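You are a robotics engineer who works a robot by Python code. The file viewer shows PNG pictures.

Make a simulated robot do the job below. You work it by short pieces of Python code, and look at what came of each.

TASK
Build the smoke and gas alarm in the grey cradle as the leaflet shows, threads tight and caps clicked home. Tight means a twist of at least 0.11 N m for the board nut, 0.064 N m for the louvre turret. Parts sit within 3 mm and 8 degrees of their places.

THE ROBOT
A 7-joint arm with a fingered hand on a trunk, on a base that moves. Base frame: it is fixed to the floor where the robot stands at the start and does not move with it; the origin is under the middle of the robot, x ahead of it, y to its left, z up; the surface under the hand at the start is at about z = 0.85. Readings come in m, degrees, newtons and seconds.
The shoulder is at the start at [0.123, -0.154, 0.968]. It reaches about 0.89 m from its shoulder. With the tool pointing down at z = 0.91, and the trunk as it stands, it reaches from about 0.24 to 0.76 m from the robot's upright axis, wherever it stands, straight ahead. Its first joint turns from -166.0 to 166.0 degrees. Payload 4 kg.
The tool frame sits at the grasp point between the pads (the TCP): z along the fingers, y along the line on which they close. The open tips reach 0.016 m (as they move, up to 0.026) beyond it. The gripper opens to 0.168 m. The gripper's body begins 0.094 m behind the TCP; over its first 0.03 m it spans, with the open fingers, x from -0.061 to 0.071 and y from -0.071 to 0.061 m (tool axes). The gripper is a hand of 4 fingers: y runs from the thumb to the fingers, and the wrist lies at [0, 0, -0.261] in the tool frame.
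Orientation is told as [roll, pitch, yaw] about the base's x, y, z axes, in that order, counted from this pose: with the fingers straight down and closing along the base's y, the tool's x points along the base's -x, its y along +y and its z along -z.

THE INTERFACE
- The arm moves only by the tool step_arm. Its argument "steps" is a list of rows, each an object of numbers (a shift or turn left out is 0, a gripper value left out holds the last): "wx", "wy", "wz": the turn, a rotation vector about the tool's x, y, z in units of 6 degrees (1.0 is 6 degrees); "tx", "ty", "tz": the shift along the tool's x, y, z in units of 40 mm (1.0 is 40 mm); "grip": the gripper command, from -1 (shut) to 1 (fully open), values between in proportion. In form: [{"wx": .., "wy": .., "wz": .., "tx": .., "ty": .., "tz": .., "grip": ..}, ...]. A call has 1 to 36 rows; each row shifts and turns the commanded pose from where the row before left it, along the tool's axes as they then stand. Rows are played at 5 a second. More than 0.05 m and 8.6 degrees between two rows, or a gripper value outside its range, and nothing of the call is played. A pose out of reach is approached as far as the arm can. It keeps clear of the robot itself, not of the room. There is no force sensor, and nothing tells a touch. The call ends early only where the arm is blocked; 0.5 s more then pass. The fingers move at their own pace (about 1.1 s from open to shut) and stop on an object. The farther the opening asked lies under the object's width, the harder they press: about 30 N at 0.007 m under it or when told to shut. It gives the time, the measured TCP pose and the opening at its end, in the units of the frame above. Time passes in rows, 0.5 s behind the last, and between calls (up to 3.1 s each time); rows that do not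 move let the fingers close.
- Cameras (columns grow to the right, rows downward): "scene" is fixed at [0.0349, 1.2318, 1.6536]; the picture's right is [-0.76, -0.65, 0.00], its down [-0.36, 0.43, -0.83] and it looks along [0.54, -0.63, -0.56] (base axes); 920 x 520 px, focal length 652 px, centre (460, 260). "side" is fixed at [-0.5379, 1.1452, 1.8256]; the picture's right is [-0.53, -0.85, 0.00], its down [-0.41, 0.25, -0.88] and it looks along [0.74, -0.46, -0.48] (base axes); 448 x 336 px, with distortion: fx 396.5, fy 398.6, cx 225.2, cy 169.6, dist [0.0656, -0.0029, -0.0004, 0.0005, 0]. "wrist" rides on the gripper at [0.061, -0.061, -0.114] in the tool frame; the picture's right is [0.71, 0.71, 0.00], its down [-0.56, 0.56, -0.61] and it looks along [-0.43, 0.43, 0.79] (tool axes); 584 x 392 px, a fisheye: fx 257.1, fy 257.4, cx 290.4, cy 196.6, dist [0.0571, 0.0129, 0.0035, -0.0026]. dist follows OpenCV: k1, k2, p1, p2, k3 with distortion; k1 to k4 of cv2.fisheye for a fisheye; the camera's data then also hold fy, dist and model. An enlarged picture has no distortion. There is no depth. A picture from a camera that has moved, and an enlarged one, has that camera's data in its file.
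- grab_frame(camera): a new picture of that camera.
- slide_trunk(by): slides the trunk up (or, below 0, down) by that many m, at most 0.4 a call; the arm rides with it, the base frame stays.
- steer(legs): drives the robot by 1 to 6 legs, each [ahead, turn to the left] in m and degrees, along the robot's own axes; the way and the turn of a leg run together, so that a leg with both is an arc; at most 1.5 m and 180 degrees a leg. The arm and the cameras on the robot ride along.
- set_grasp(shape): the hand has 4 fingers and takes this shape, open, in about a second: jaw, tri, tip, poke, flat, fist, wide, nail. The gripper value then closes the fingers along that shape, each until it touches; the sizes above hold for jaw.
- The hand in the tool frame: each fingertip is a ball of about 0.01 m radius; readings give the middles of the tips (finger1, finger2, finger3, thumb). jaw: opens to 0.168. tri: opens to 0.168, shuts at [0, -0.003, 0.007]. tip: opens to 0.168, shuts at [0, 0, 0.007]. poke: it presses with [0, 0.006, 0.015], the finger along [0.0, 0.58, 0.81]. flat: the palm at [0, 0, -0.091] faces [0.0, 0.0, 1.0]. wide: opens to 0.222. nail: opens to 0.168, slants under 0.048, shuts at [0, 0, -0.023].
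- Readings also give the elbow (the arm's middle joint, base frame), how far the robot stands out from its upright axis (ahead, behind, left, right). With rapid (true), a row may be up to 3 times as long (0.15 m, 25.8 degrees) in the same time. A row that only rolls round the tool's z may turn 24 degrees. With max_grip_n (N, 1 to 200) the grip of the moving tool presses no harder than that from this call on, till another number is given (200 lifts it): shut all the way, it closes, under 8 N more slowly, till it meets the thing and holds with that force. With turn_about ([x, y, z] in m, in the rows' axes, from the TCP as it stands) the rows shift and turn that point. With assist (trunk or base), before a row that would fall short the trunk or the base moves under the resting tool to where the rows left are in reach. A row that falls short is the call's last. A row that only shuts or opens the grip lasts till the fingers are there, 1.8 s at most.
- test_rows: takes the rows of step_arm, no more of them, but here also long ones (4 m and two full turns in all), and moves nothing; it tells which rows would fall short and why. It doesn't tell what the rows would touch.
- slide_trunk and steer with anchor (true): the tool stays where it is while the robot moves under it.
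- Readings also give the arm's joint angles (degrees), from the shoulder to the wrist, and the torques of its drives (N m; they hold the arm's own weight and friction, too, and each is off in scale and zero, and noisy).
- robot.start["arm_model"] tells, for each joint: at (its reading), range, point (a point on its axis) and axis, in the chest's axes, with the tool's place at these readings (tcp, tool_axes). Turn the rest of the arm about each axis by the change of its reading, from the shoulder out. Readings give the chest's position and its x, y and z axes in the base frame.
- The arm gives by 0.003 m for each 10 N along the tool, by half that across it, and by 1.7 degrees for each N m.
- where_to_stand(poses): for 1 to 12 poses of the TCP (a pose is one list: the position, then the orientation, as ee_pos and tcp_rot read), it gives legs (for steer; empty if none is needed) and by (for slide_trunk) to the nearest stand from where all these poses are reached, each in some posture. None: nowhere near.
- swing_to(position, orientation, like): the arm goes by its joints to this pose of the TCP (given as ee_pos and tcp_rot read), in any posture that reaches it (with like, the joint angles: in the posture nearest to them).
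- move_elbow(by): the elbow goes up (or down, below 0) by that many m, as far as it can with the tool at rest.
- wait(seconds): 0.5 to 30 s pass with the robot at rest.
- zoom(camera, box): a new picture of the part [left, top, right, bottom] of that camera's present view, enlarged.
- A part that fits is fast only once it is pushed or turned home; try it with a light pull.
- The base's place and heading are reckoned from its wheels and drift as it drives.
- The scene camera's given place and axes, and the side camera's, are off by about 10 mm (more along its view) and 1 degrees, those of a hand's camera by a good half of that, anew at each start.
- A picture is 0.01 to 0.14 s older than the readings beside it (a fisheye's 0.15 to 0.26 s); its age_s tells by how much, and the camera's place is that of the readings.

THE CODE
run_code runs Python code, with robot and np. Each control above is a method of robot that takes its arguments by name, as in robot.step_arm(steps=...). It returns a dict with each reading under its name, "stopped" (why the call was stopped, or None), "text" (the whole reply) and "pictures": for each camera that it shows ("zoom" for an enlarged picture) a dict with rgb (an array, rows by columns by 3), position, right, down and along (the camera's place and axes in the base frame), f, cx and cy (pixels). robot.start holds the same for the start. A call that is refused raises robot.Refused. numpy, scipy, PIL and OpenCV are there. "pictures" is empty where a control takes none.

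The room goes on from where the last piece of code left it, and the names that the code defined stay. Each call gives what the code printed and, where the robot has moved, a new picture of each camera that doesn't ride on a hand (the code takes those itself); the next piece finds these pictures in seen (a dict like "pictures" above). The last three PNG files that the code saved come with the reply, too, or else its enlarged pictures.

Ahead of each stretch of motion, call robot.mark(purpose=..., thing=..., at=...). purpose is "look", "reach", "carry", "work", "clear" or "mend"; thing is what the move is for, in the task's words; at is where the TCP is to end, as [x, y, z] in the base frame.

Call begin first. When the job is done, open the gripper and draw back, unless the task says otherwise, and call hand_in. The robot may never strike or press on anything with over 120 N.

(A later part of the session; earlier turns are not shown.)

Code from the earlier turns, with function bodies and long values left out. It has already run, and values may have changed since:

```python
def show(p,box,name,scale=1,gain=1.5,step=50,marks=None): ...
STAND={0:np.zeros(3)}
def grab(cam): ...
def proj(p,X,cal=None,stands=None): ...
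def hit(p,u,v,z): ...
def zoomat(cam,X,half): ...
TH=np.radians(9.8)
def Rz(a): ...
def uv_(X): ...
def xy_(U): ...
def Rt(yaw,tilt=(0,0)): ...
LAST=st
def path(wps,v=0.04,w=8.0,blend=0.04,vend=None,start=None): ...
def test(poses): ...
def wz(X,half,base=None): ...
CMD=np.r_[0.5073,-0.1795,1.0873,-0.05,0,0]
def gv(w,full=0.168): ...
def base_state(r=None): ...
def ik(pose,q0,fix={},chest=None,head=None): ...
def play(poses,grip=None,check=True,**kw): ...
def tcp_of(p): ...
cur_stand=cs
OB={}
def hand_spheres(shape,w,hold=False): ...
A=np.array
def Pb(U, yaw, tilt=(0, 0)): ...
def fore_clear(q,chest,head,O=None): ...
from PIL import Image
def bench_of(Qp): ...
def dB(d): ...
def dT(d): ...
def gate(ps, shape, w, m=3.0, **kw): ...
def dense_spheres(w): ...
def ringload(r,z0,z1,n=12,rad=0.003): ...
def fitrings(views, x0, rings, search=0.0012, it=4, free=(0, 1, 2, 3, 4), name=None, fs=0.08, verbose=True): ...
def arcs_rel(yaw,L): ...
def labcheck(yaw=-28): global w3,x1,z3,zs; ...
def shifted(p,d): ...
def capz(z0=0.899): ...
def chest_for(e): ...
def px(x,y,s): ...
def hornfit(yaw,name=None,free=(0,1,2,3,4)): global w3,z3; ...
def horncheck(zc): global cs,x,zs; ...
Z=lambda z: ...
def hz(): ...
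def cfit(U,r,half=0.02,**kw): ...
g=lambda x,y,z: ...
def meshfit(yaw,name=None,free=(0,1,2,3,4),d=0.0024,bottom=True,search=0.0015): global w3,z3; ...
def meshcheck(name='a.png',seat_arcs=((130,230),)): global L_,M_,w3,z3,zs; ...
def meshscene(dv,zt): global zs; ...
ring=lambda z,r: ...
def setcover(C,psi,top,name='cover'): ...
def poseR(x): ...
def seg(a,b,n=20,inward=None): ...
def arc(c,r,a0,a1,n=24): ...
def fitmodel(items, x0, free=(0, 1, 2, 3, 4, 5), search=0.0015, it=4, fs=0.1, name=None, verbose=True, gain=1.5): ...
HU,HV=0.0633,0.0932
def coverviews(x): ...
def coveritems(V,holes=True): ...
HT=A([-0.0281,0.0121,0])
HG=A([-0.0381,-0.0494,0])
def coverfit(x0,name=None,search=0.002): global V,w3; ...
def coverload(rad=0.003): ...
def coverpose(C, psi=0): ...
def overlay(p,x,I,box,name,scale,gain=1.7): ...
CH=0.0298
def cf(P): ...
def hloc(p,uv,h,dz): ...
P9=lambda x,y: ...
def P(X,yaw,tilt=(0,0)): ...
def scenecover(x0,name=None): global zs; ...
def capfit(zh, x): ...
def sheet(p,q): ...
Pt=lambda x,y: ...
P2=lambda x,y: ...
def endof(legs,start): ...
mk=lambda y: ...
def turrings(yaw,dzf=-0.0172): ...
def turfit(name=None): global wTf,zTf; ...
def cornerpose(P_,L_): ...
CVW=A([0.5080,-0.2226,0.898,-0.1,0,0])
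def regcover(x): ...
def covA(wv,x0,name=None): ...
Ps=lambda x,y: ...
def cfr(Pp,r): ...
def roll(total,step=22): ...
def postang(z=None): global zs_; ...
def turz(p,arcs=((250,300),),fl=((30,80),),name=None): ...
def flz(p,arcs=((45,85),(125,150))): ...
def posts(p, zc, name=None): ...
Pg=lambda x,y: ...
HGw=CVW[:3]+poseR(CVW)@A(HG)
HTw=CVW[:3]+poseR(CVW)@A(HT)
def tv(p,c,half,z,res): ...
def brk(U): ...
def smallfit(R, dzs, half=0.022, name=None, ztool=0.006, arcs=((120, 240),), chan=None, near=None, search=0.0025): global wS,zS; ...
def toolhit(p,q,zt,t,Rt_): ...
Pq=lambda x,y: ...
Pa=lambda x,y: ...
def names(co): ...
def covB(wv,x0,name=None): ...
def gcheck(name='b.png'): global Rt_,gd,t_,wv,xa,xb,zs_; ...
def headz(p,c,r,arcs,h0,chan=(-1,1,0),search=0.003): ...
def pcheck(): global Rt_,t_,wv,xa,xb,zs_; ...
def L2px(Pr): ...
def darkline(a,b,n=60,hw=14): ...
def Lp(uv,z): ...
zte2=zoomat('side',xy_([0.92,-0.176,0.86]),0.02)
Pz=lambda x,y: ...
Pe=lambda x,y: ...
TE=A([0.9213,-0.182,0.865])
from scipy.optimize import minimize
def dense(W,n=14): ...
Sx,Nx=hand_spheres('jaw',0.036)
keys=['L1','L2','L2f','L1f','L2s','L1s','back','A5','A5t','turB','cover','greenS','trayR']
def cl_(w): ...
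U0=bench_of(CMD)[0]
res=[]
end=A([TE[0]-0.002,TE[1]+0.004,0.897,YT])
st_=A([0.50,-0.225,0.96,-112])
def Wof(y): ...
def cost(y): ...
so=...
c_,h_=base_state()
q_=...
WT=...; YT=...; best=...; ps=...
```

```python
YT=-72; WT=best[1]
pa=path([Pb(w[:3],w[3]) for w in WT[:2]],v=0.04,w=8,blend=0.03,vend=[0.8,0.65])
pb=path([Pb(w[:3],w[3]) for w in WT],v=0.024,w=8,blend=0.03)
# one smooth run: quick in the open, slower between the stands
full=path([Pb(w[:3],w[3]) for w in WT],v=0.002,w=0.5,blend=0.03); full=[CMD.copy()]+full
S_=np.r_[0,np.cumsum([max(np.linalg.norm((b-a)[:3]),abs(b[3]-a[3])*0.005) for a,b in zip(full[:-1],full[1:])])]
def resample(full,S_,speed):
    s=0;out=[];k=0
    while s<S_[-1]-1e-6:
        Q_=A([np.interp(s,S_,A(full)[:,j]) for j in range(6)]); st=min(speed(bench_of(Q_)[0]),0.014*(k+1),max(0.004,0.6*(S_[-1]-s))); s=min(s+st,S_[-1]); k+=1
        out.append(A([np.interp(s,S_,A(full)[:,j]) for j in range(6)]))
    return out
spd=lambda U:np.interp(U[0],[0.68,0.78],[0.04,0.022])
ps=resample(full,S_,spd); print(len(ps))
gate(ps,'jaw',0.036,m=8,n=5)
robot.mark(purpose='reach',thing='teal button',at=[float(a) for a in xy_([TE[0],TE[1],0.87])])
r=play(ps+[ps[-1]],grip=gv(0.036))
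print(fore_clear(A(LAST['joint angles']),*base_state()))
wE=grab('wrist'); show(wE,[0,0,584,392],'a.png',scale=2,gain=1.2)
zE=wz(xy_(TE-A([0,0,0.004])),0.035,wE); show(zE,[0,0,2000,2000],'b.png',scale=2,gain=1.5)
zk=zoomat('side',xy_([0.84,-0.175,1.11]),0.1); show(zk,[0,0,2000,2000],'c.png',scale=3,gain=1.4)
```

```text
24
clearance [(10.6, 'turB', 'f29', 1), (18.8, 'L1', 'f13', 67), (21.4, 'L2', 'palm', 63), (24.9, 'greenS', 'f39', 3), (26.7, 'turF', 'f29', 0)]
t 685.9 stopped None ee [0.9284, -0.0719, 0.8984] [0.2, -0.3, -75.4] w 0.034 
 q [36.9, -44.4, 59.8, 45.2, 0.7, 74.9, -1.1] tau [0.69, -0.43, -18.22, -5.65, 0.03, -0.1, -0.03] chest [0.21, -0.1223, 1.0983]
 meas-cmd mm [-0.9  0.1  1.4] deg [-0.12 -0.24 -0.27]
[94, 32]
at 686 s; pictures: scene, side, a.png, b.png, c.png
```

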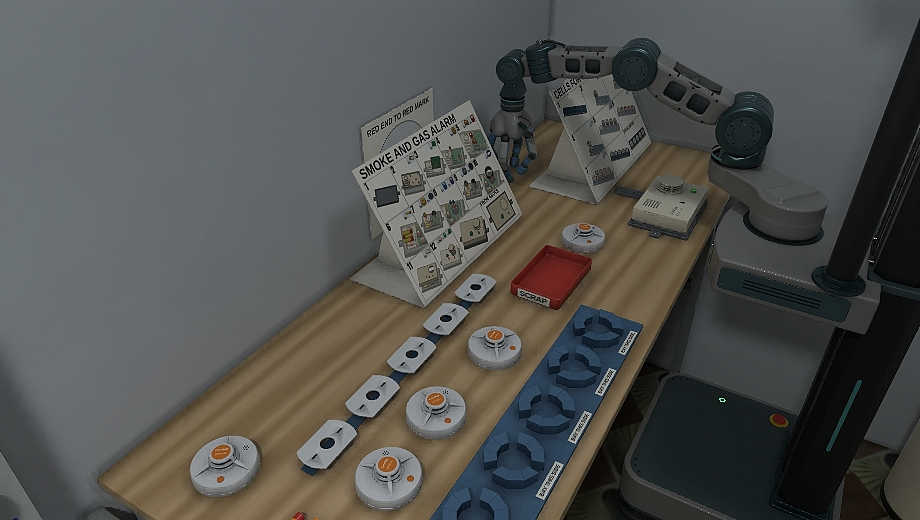

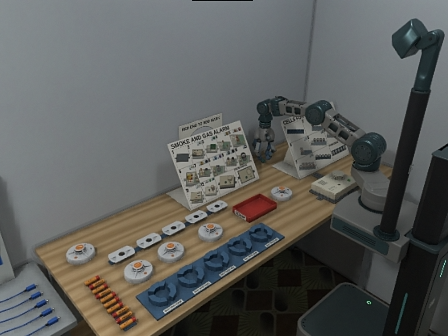

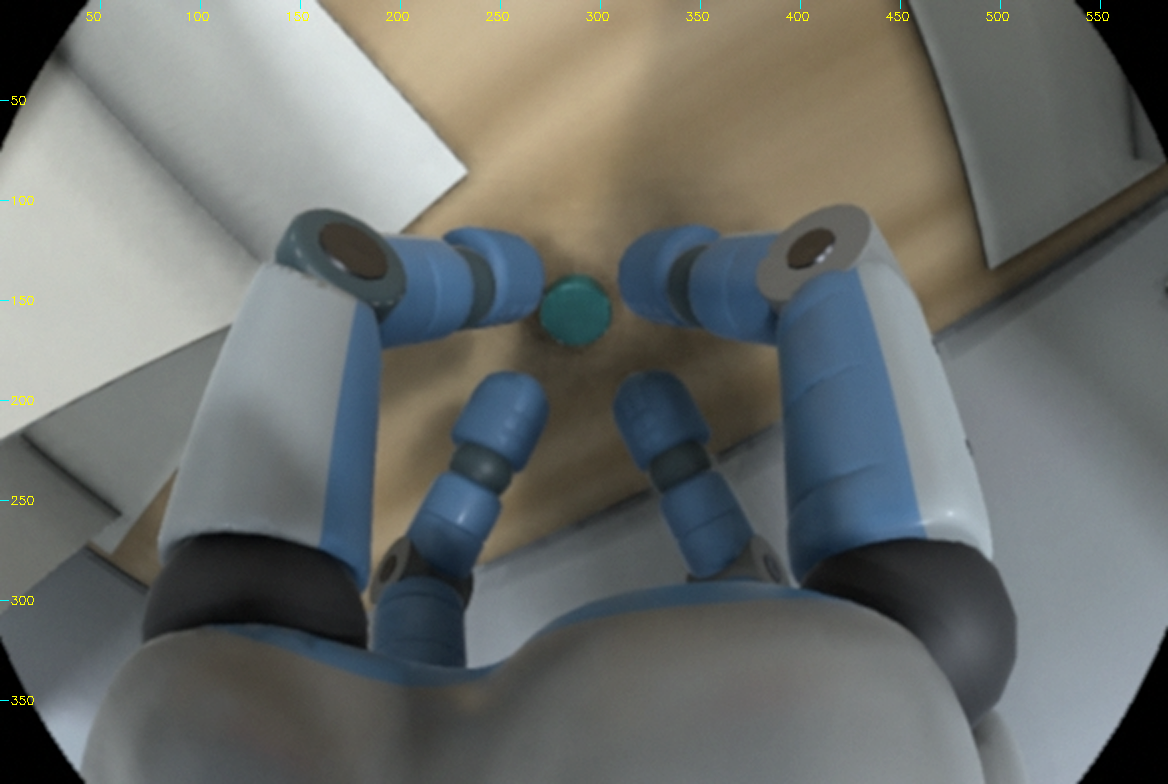

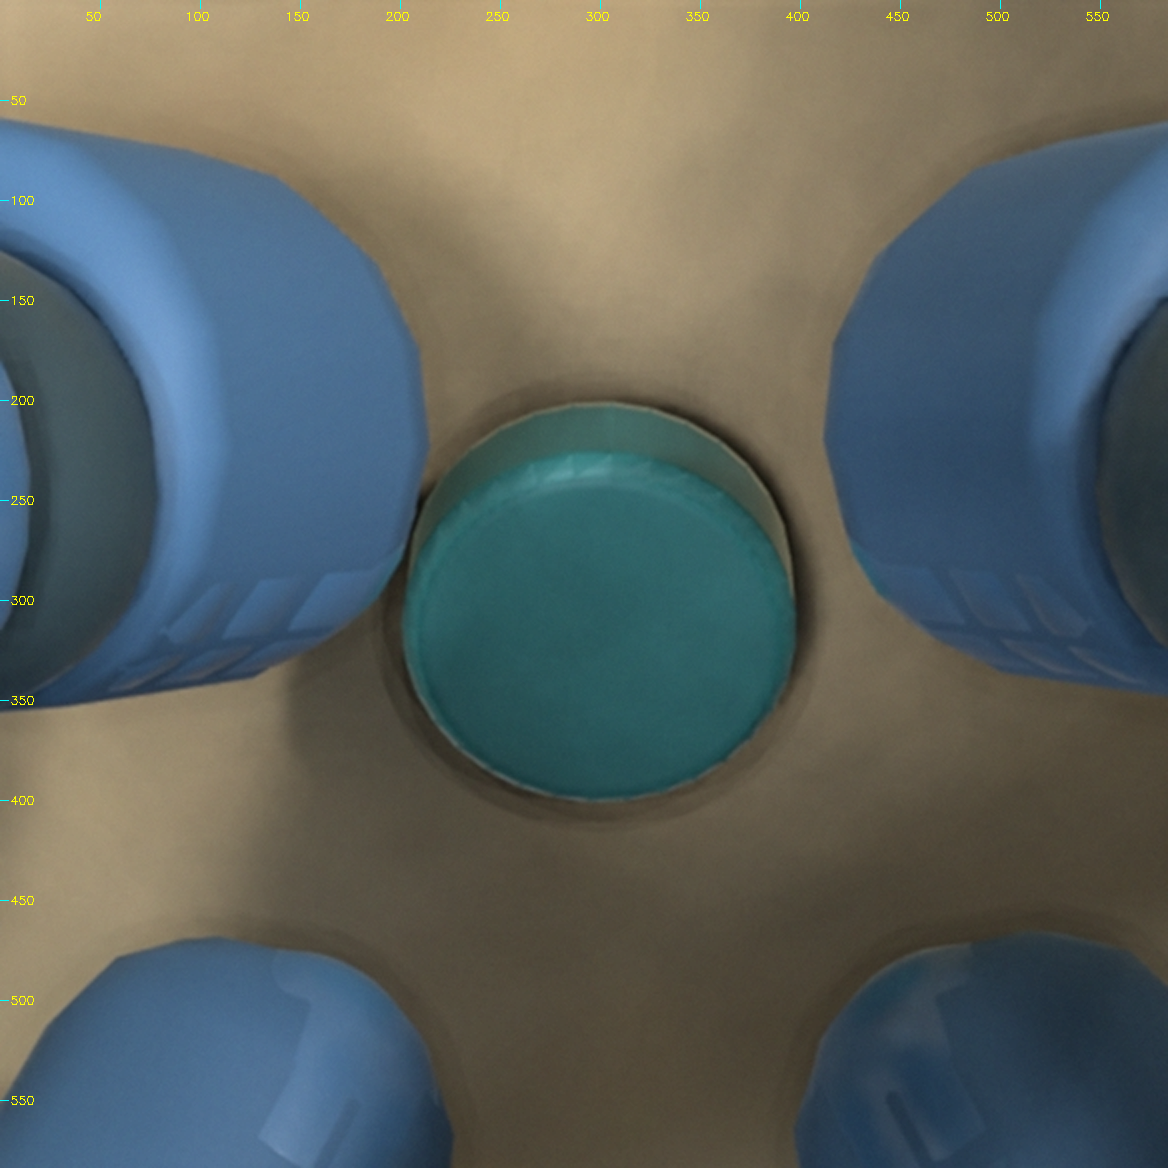

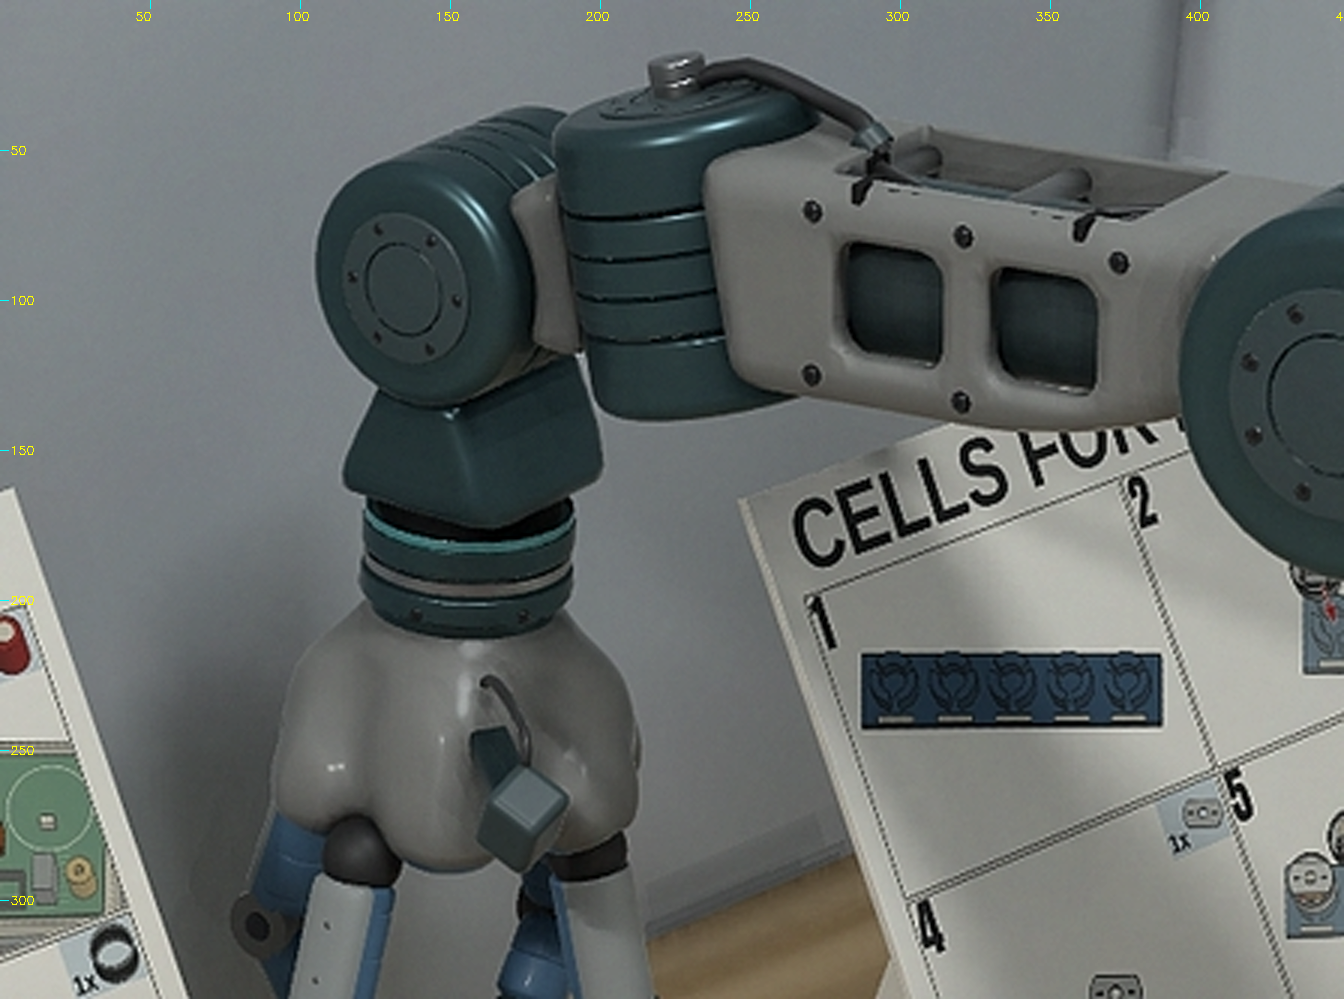

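```python
t_,Rt_=tcp_of(wE); print(uv_(t_),bench_of(CMD)[0])
ep=[(404,620),(418,690),(460,750),(525,789),(598,801),(670,789),(738,748),(782,690),(797,620)]; eb=[(428,495),(470,444),(530,412),(605,401),(680,414),(740,450),(780,505)]
for z_ in (0.862,0.864,0.866):
    a=cf(A([uv_(hit(zE,*px(*q_,2),z_))[:2] for q_ in ep])); b=cf(A([uv_(hit(zE,*px(*q_,2),z_-0.007))[:2] for q_ in eb])); print(z_,a[0].round(5),round(a[1],5),b[0].round(5),round(b[1],5))
print('foot corner in wrist',uv_(hit(wE,*px(468,173,2),0.855)).round(4),' scene: .8631 -.179')
q_=A(LAST['joint angles'],float); c_,h_=base_state()
for j2 in (-40,-44,-48):
    qq,e_=ik(Pb([0.922,-0.1825,0.8695],YT),q_,fix={1:j2}); print(qq.round(0),round(e_,2),fore_clear(qq,c_,h_))
```

```text
[ 0.91797639 -0.17696251  0.89954565] [ 0.9193 -0.178   0.897 ]
0.862 [ 0.92273 -0.18247] 0.01207 [ 0.92288 -0.18243] 0.01241
0.864 [ 0.92185 -0.18178] 0.01191 [ 0.92204 -0.18177] 0.01225
0.866 [ 0.92097 -0.18108] 0.01175 [ 0.9212 -0.1811] 0.01209
foot corner in wrist [ 0.8651 -0.1805  0.855 ]  scene: .8631 -.179
[ 34. -40.  61.  49.  -0.  70.  -2.] 0.0 [97, 12]
[ 37. -44.  64.  44.  -0.  72.  -1.] 0.0 [97, 9]
[ 41. -48.  67.  38.  -0.  75.  -1.] 0.0 [97, 4]
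at 686 s; pictures: none, as the robot has not moved
```

```python
d_=A([0.0034,-0.0044,-0.0275])
ps=path([CMD+dB([d_[0],d_[1],-0.012]),CMD+dB(d_)],v=0.009,blend=0.004); gate(ps,'jaw',0.034,m=3)
r=play(ps+[ps[-1]]); print(fore_clear(A(LAST['joint angles']),*base_state()))
t_,Rt_=smallfit(0.0117,0,half=0.03,ztool=0.005); show(zS,[0,0,2000,2000],'a.png',scale=2,gain=1.6); print(uv_(t_))
zk=zoomat('side',xy_([0.84,-0.175,1.11]),0.06); show(zk,[100,60,400,260],'c.png',scale=4,gain=1.4)
zd_=zoomat('side',xy_(TE),0.02); show(zd_,[150,110,300,230],'b.png',scale=7,gain=1.6,step=20)
```

```text
clearance [(17.5, 'L2f', 'th7', 19), (31.1, 'back', 'f23', 11), (53.6, 'L2', 'wrist', 19)]
t 687.2 stopped None ee [0.9336, -0.0756, 0.8706] [0.2, -0.3, -75.5] w 0.034 
 q [36.4, -43.1, 62.9, 45.2, 0.6, 71.8, -1.7] tau [0.6, -0.67, -18.55, -6.05, 0.02, -0.1, -0.02] chest [0.21, -0.1224, 1.0983]
 meas-cmd mm [0.5 0.4 1.1] deg [-0.22 -0.24 -0.27]
[96, 10]
[ 0.92280197 -0.18167325  0.8712037 ]
at 687 s; pictures: scene, side, a.png, c.png, b.png
```

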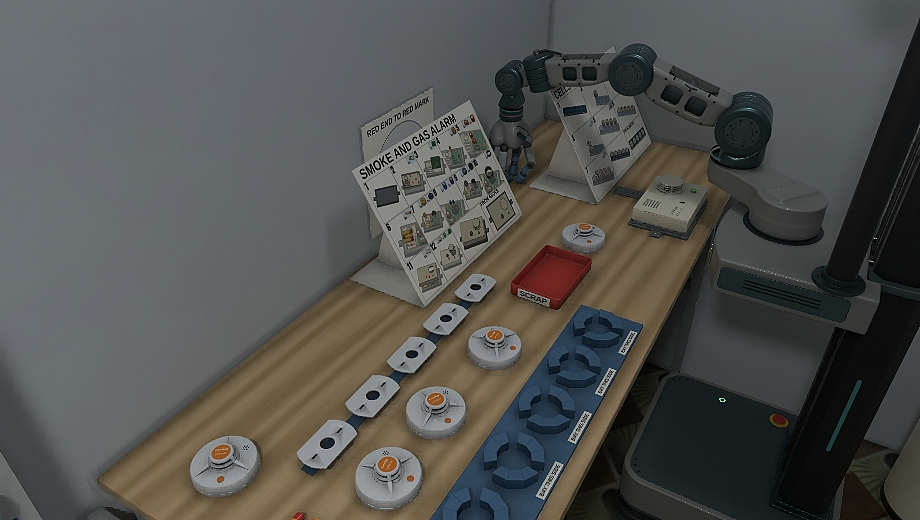

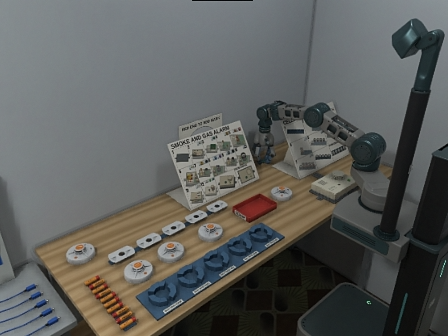

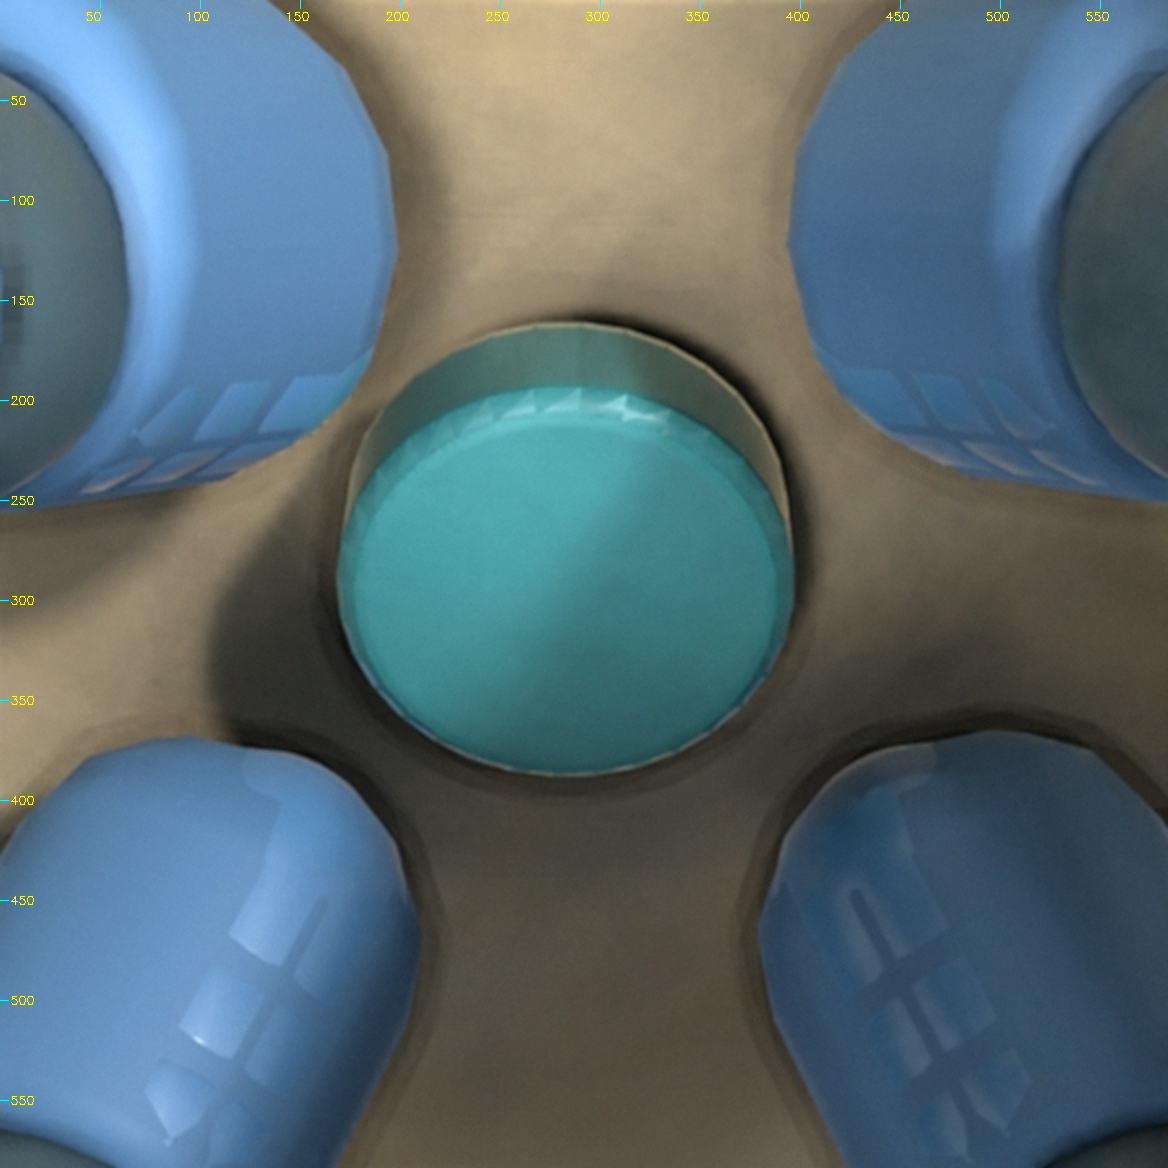

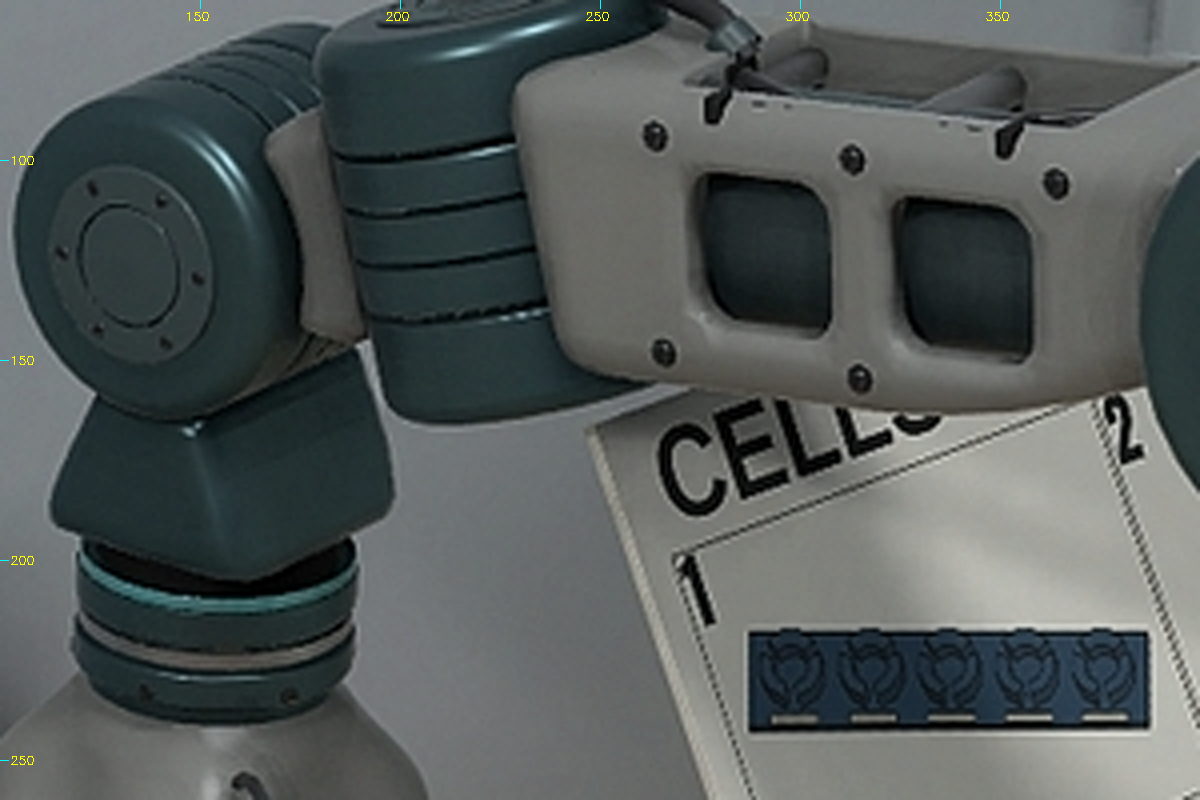

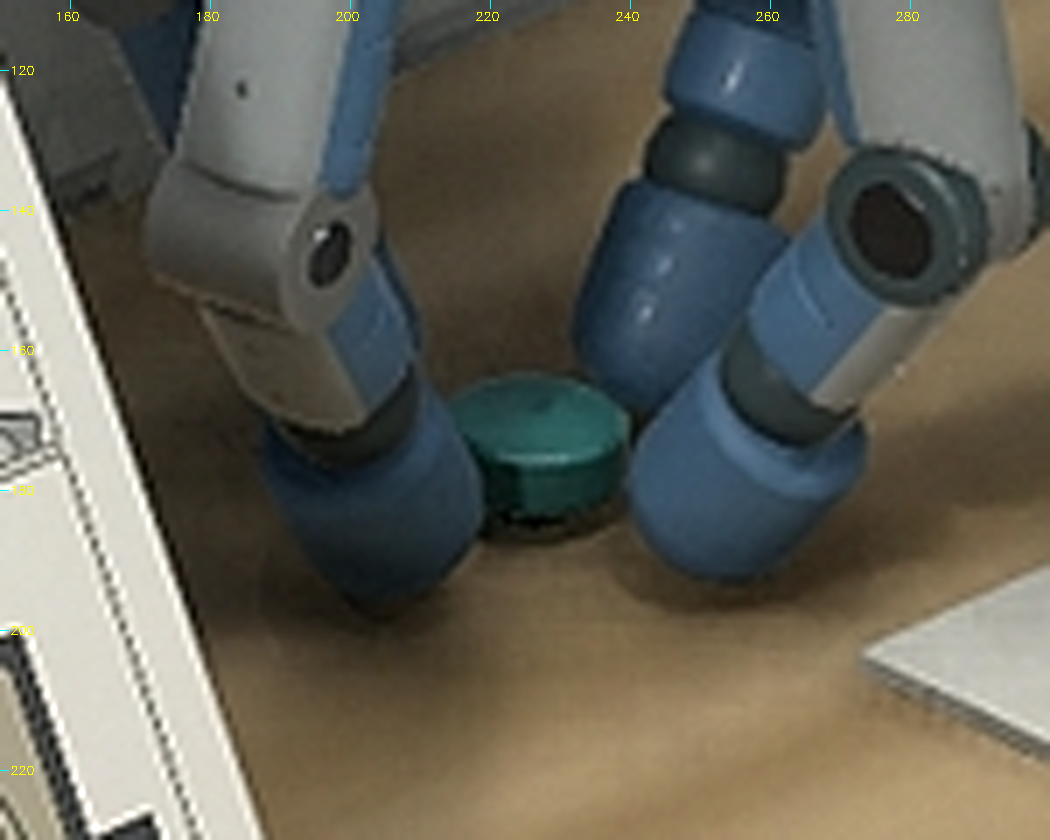

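```python
ep2=[(338,580),(350,650),(400,718),(475,761),(565,776),(655,762),(735,718),(783,650),(795,580)]; eb2=[(358,455),(400,390),(480,337),(570,321),(660,337),(735,385),(780,455)]
for zt_ in (0.005,0.006,0.007,0.008,0.009):
    a=cf(A([toolhit(zS,px(*q_,2),zt_,t_,Rt_)[:2] for q_ in ep2])); b=cf(A([toolhit(zS,px(*q_,2),zt_+0.0068,t_,Rt_)[:2] for q_ in eb2]))
    print(zt_,(a[0]*1000).round(2),round(a[1]*1000,2),(b[0]*1000).round(2),round(b[1]*1000,2))
# camera height from the foot plate corner and the button seen in both wrist views
wE2=wS; show(wE2,[120,0,330,200],'a.png',scale=6,gain=1.2)
print('side radius',cf(A([uv_(hit(zte2,(q_[0]+.5)/7-.5+150,(q_[1]+.5)/7-.5+110,0.864))[:2] for q_ in ((468,372),(500,335),(560,321),(620,337),(655,378),(630,403),(565,412),(500,402))])))
```

```text
0.005 [ 0.72 -2.29] 11.69 [ 0.9  -2.27] 11.68
0.006 [ 0.27 -1.85] 11.79 [ 0.47 -1.85] 11.77
0.007 [-0.19 -1.41] 11.89 [ 0.04 -1.44] 11.86
0.008 [-0.64 -0.97] 11.99 [-0.39 -1.02] 11.96
0.009 [-1.1  -0.54] 12.09 [-0.82 -0.61] 12.05
side radius (array([ 0.92172262, -0.18132676]), np.float64(0.01225510212406645))
at 687 s; pictures: a.png
```

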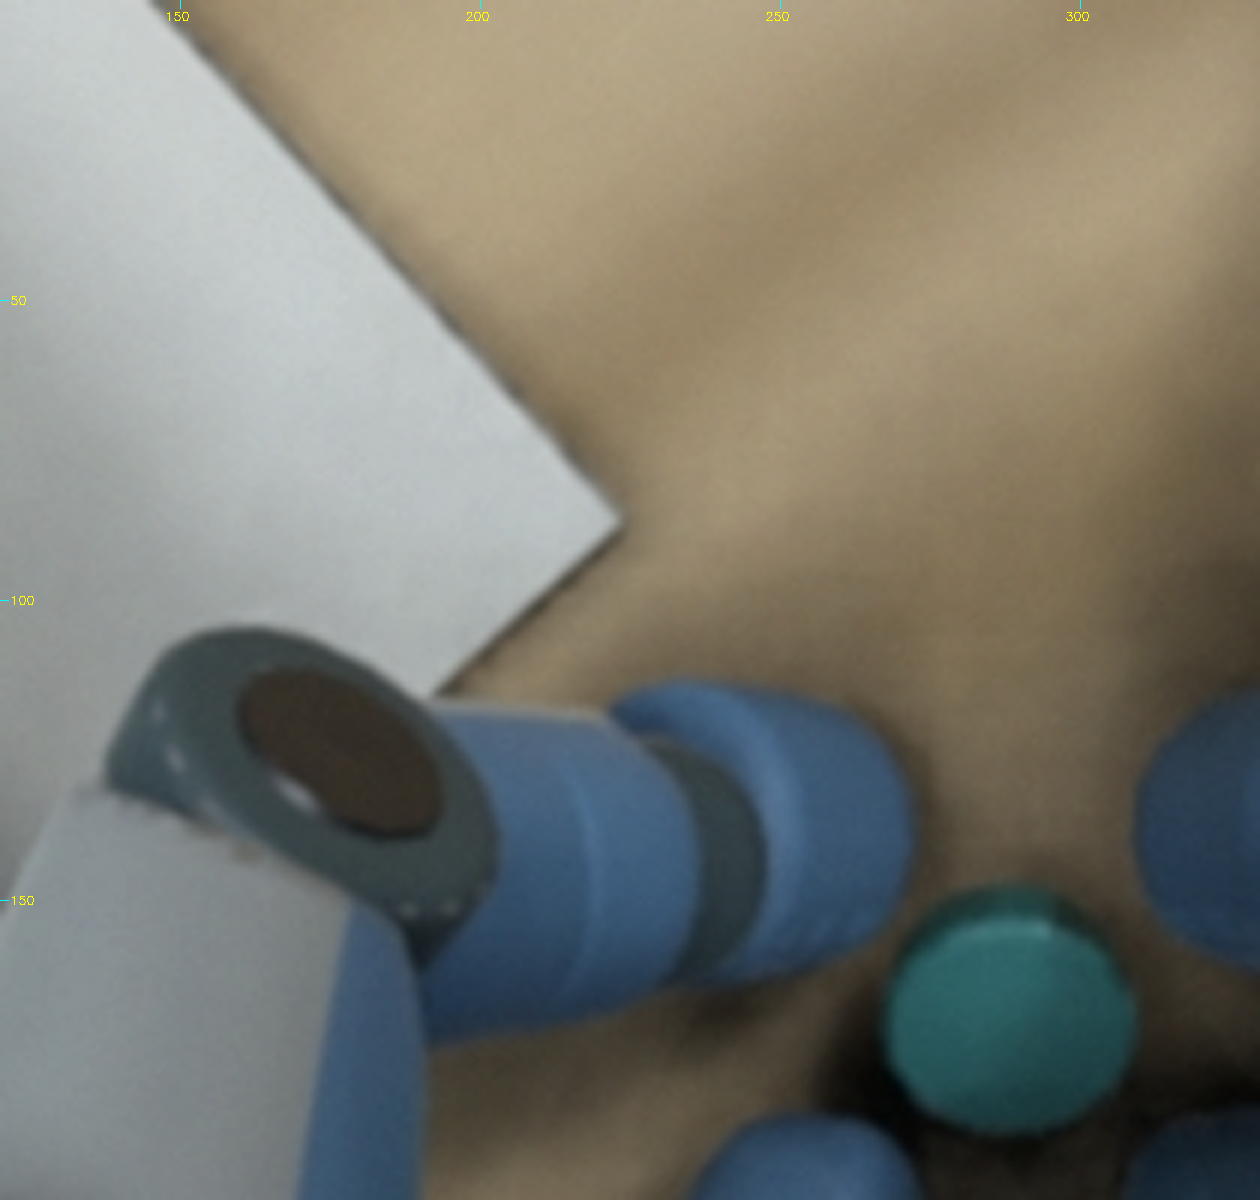

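```python
dd=uv_(Rt_@A([-0.0004,-0.0012,0])); dd[2]=-0.0016; print(dd)
r=play([CMD+dB(dd)]*2,quiet=True)
t_,Rt_=smallfit(0.0117,0,half=0.03,ztool=0.005); zE0=zS
r=play([CMD.copy()],grip=gv(0.012),max_grip_n=4)
print(LAST['fingertips'],fore_clear(A(LAST['joint angles']),*base_state()))
t_,Rt_=smallfit(0.0117,0,half=0.03,ztool=0.005); zE1=zS
Image.fromarray(np.hstack([show(z_,[140,130,440,430],None,scale=2.8,gain=1.6) for z_ in (zE0,zE1)])).save('a.png')
zd_=zoomat('side',xy_(TE),0.02); show(zd_,[150,110,300,230],'b.png',scale=7,gain=1.6,step=20)
```

```text
[-0.00113212 -0.00056415 -0.0016    ]
t 688.7 stopped None ee [0.9318, -0.0746, 0.8688] [0.2, -0.3, -75.4] w 0.0189 
 q [36.7, -43.7, 62.8, 45.7, 0.6, 71.5, -1.5] tau [0.31, -0.23, -18.32, -6.15, -0.04, -0.01, 0.0] chest [0.21, -0.1223, 1.0983]
 meas-cmd mm [-0.3  2.1  0.9] deg [-0.12 -0.24 -0.27]
[[0.0188, -0.0006, 0.0061], [-0.0002, 0.0194, 0.0074], [-0.0203, -0.0001, 0.0066], [0.0002, -0.0177, 0.0069]] [93, 9]
at 689 s; pictures: scene, side, a.png, b.png
```

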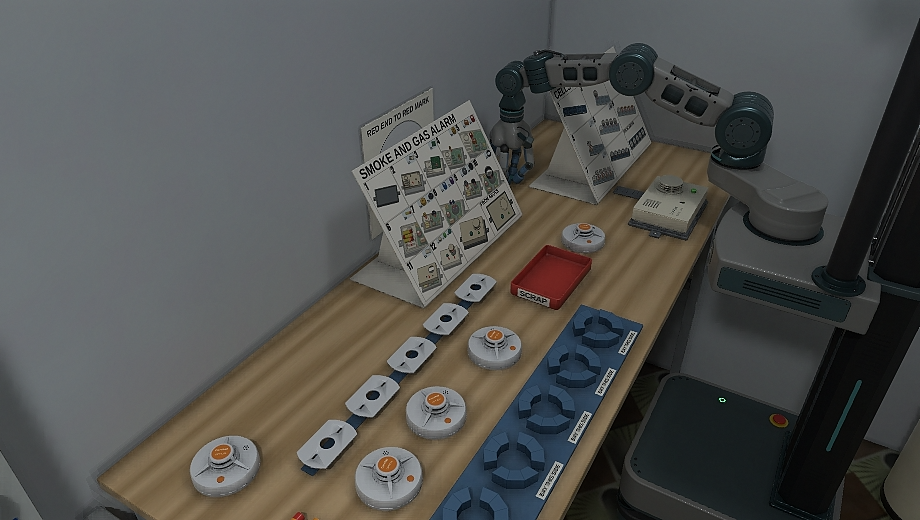

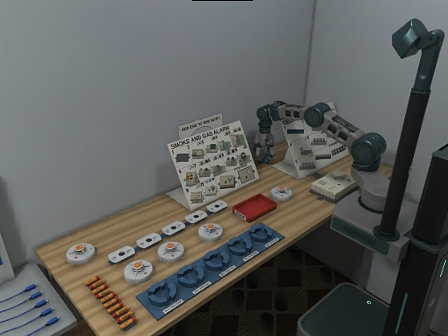

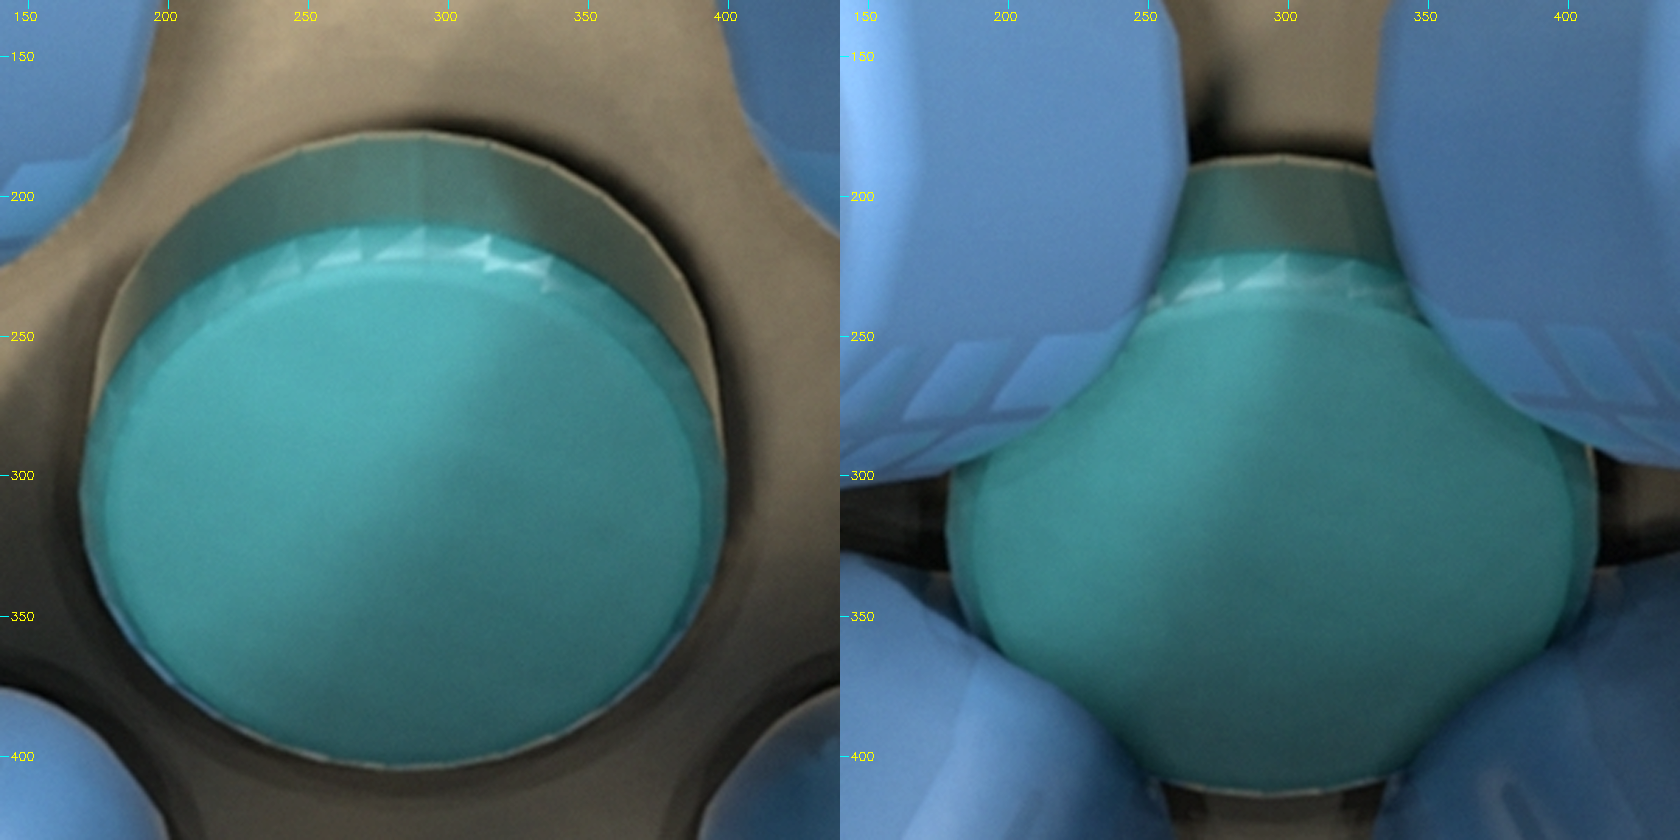

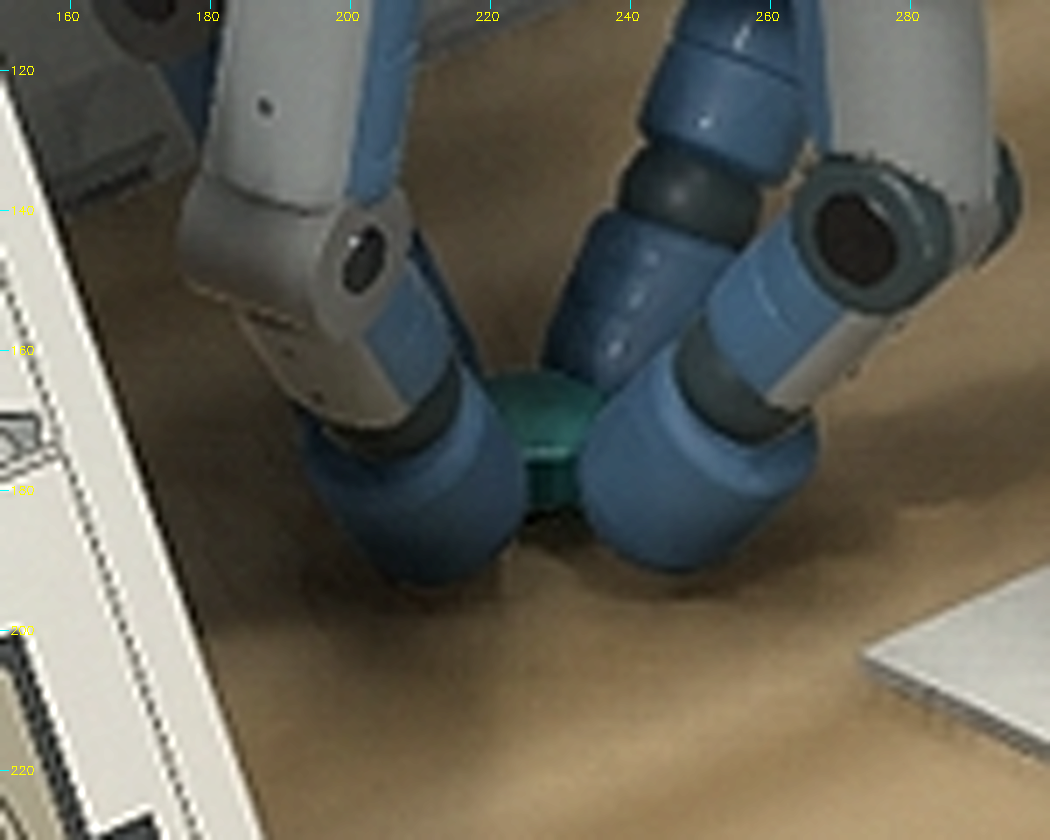

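```python
robot.mark(purpose='carry',thing='teal button',at=[float(a) for a in xy_(HTw+A([0,0,0.018]))])
ps=[CMD+dB([0,0,d]) for d in (0.002,0.006,0.013,0.021,0.027,0.029,0.029)]
r=play(ps); print(LAST['fingertips'])
t_,Rt_=smallfit(0.0117,0,half=0.03,ztool=0.005); zE2=zS; tE,RE=t_,Rt_
Image.fromarray(np.hstack([show(z_,[140,130,440,430],None,scale=2.8,gain=1.6) for z_ in (zE1,zE2)])).save('a.png')
zd_=zoomat('side',xy_(TE+A([0,0,0.025])),0.02); show(zd_,[150,110,300,230],'b.png',scale=7,gain=1.6,step=20)
```

```text
t 690.1 stopped None ee [0.9328, -0.0762, 0.8986] [0.2, -0.3, -75.5] w 0.0184 
 q [36.7, -43.5, 61.0, 43.3, 0.7, 75.5, -1.8] tau [-0.07, 0.31, -17.74, -6.54, -0.11, 0.09, 0.0] chest [0.2106, -0.1229, 1.0988]
 meas-cmd mm [0.7 0.5 1.7] deg [-0.22 -0.24 -0.27]
[[0.0188, -0.0001, 0.0066], [-0.0002, 0.0194, 0.0074], [-0.0199, -0.0006, 0.0073], [0.0002, -0.0177, 0.0069]]
at 690 s; pictures: scene, side, a.png, b.png
```

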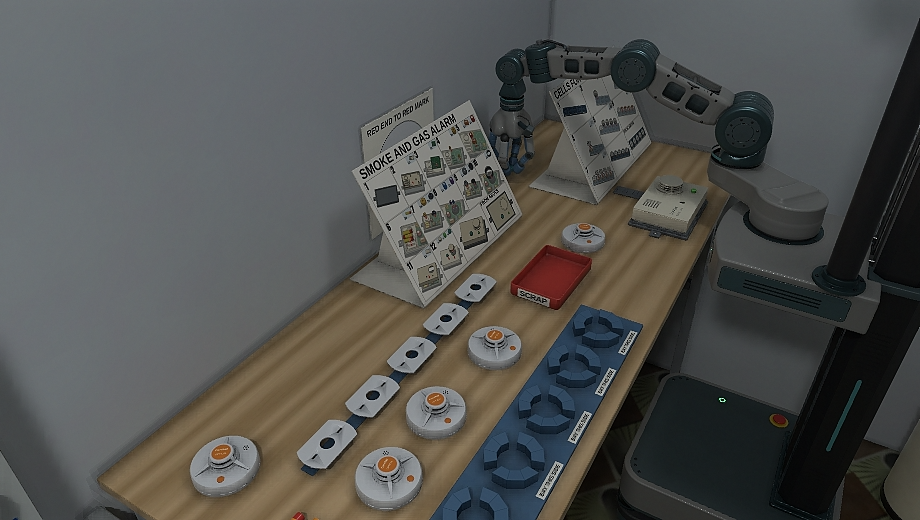

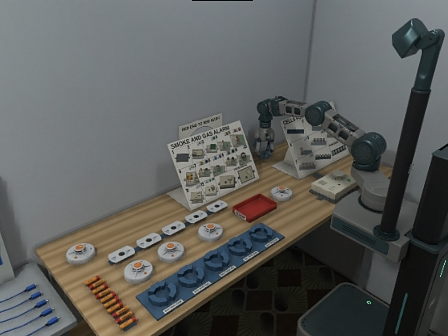

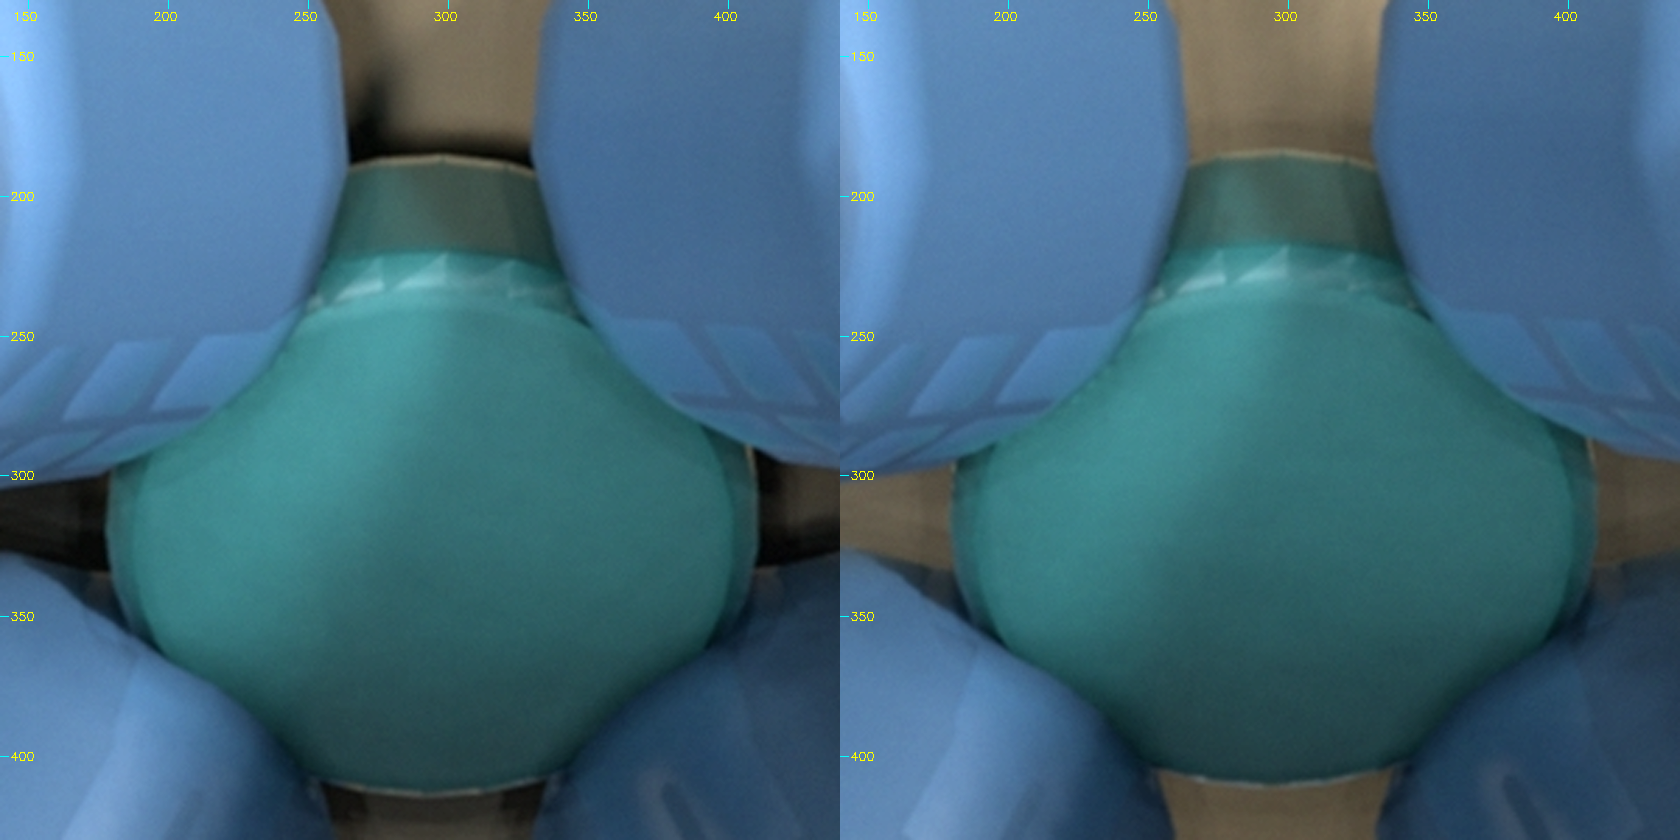

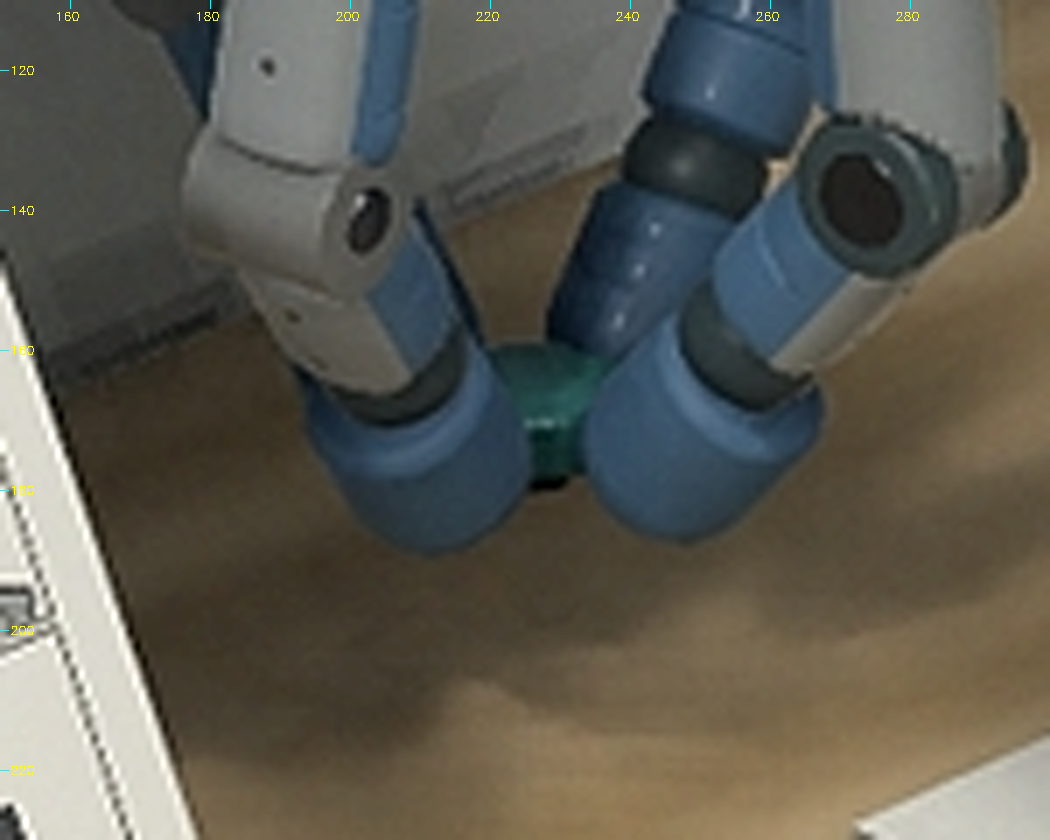

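```python
import inspect
print(CMD,bench_of(CMD)[0],CVW,HT,HTw,HG,HGw,HU,HV,CH,OB.keys())
```

```text
[  0.93207985  -0.07668253   0.8969     -75.28044557   0.
   0.        ] [ 0.92156788 -0.18296415  0.8969    ] [ 0.508  -0.2226  0.898  -0.1     0.      0.    ] [-0.0281  0.0121  0.    ] [ 0.47992116 -0.21045097  0.898     ] [-0.0381 -0.0494  0.    ] [ 0.46981384 -0.27193343  0.898     ] 0.0633 0.0932 0.0298 dict_keys(['A1', 'A1t', 'A2', 'A2t', 'A3', 'A3t', 'A4', 'A4t', 'A5', 'A5t', 'trayL', 'trayR', 'trayN', 'trayF', 'trayB', 'jig', 'ring0', 'ring1', 'ring2', 'ring3', 'ring4', 'brk', 'L1', 'L2', 'L1s', 'L2s', 'L1f', 'L2f', 'back', 'right', 'rack', 'cradle', 'cover', 'turB', 'turF', 'brkbase', 'greenS'])
at 690 s; pictures: none, as the robot has not moved
```

```python
zsH=zoomat('scene',xy_(HTw+A([0,0,0.01])),0.03)
zsH2=zoomat('side',xy_(HTw+A([0,0,0.01])),0.03)
T=np.radians(np.arange(0,360,20))
ring=lambda c,r:(A(c)+r*np.c_[np.cos(T),np.sin(T),0*T])@Rz(TH).T
M=proj(zsH,ring(HTw,0.0059))
print(M.mean(0))
a=show(zsH,[0,0,920,520],'a.png',scale=1.3,gain=2,marks=M[::3])
t_,Rt_=smallfit(0.012,0,half=0.028)
show(zS,[0,0,2000,2000],'b.png',scale=1.5,gain=1.8)
show(wS,[0,0,2000,2000],'c.png',scale=1.8,gain=1.5)
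print(uv_(t_),LAST['fingertips'],zS['rgb'].shape)
```

```text
[457.73303127 284.72992503]
[ 0.92220308 -0.18298427  0.89772746] [[0.0188, -0.0001, 0.0066], [-0.0002, 0.0194, 0.0074], [-0.0199, -0.0006, 0.0073], [0.0002, -0.0177, 0.0069]] (584, 584, 3)
at 690 s; pictures: a.png, b.png, c.png
```

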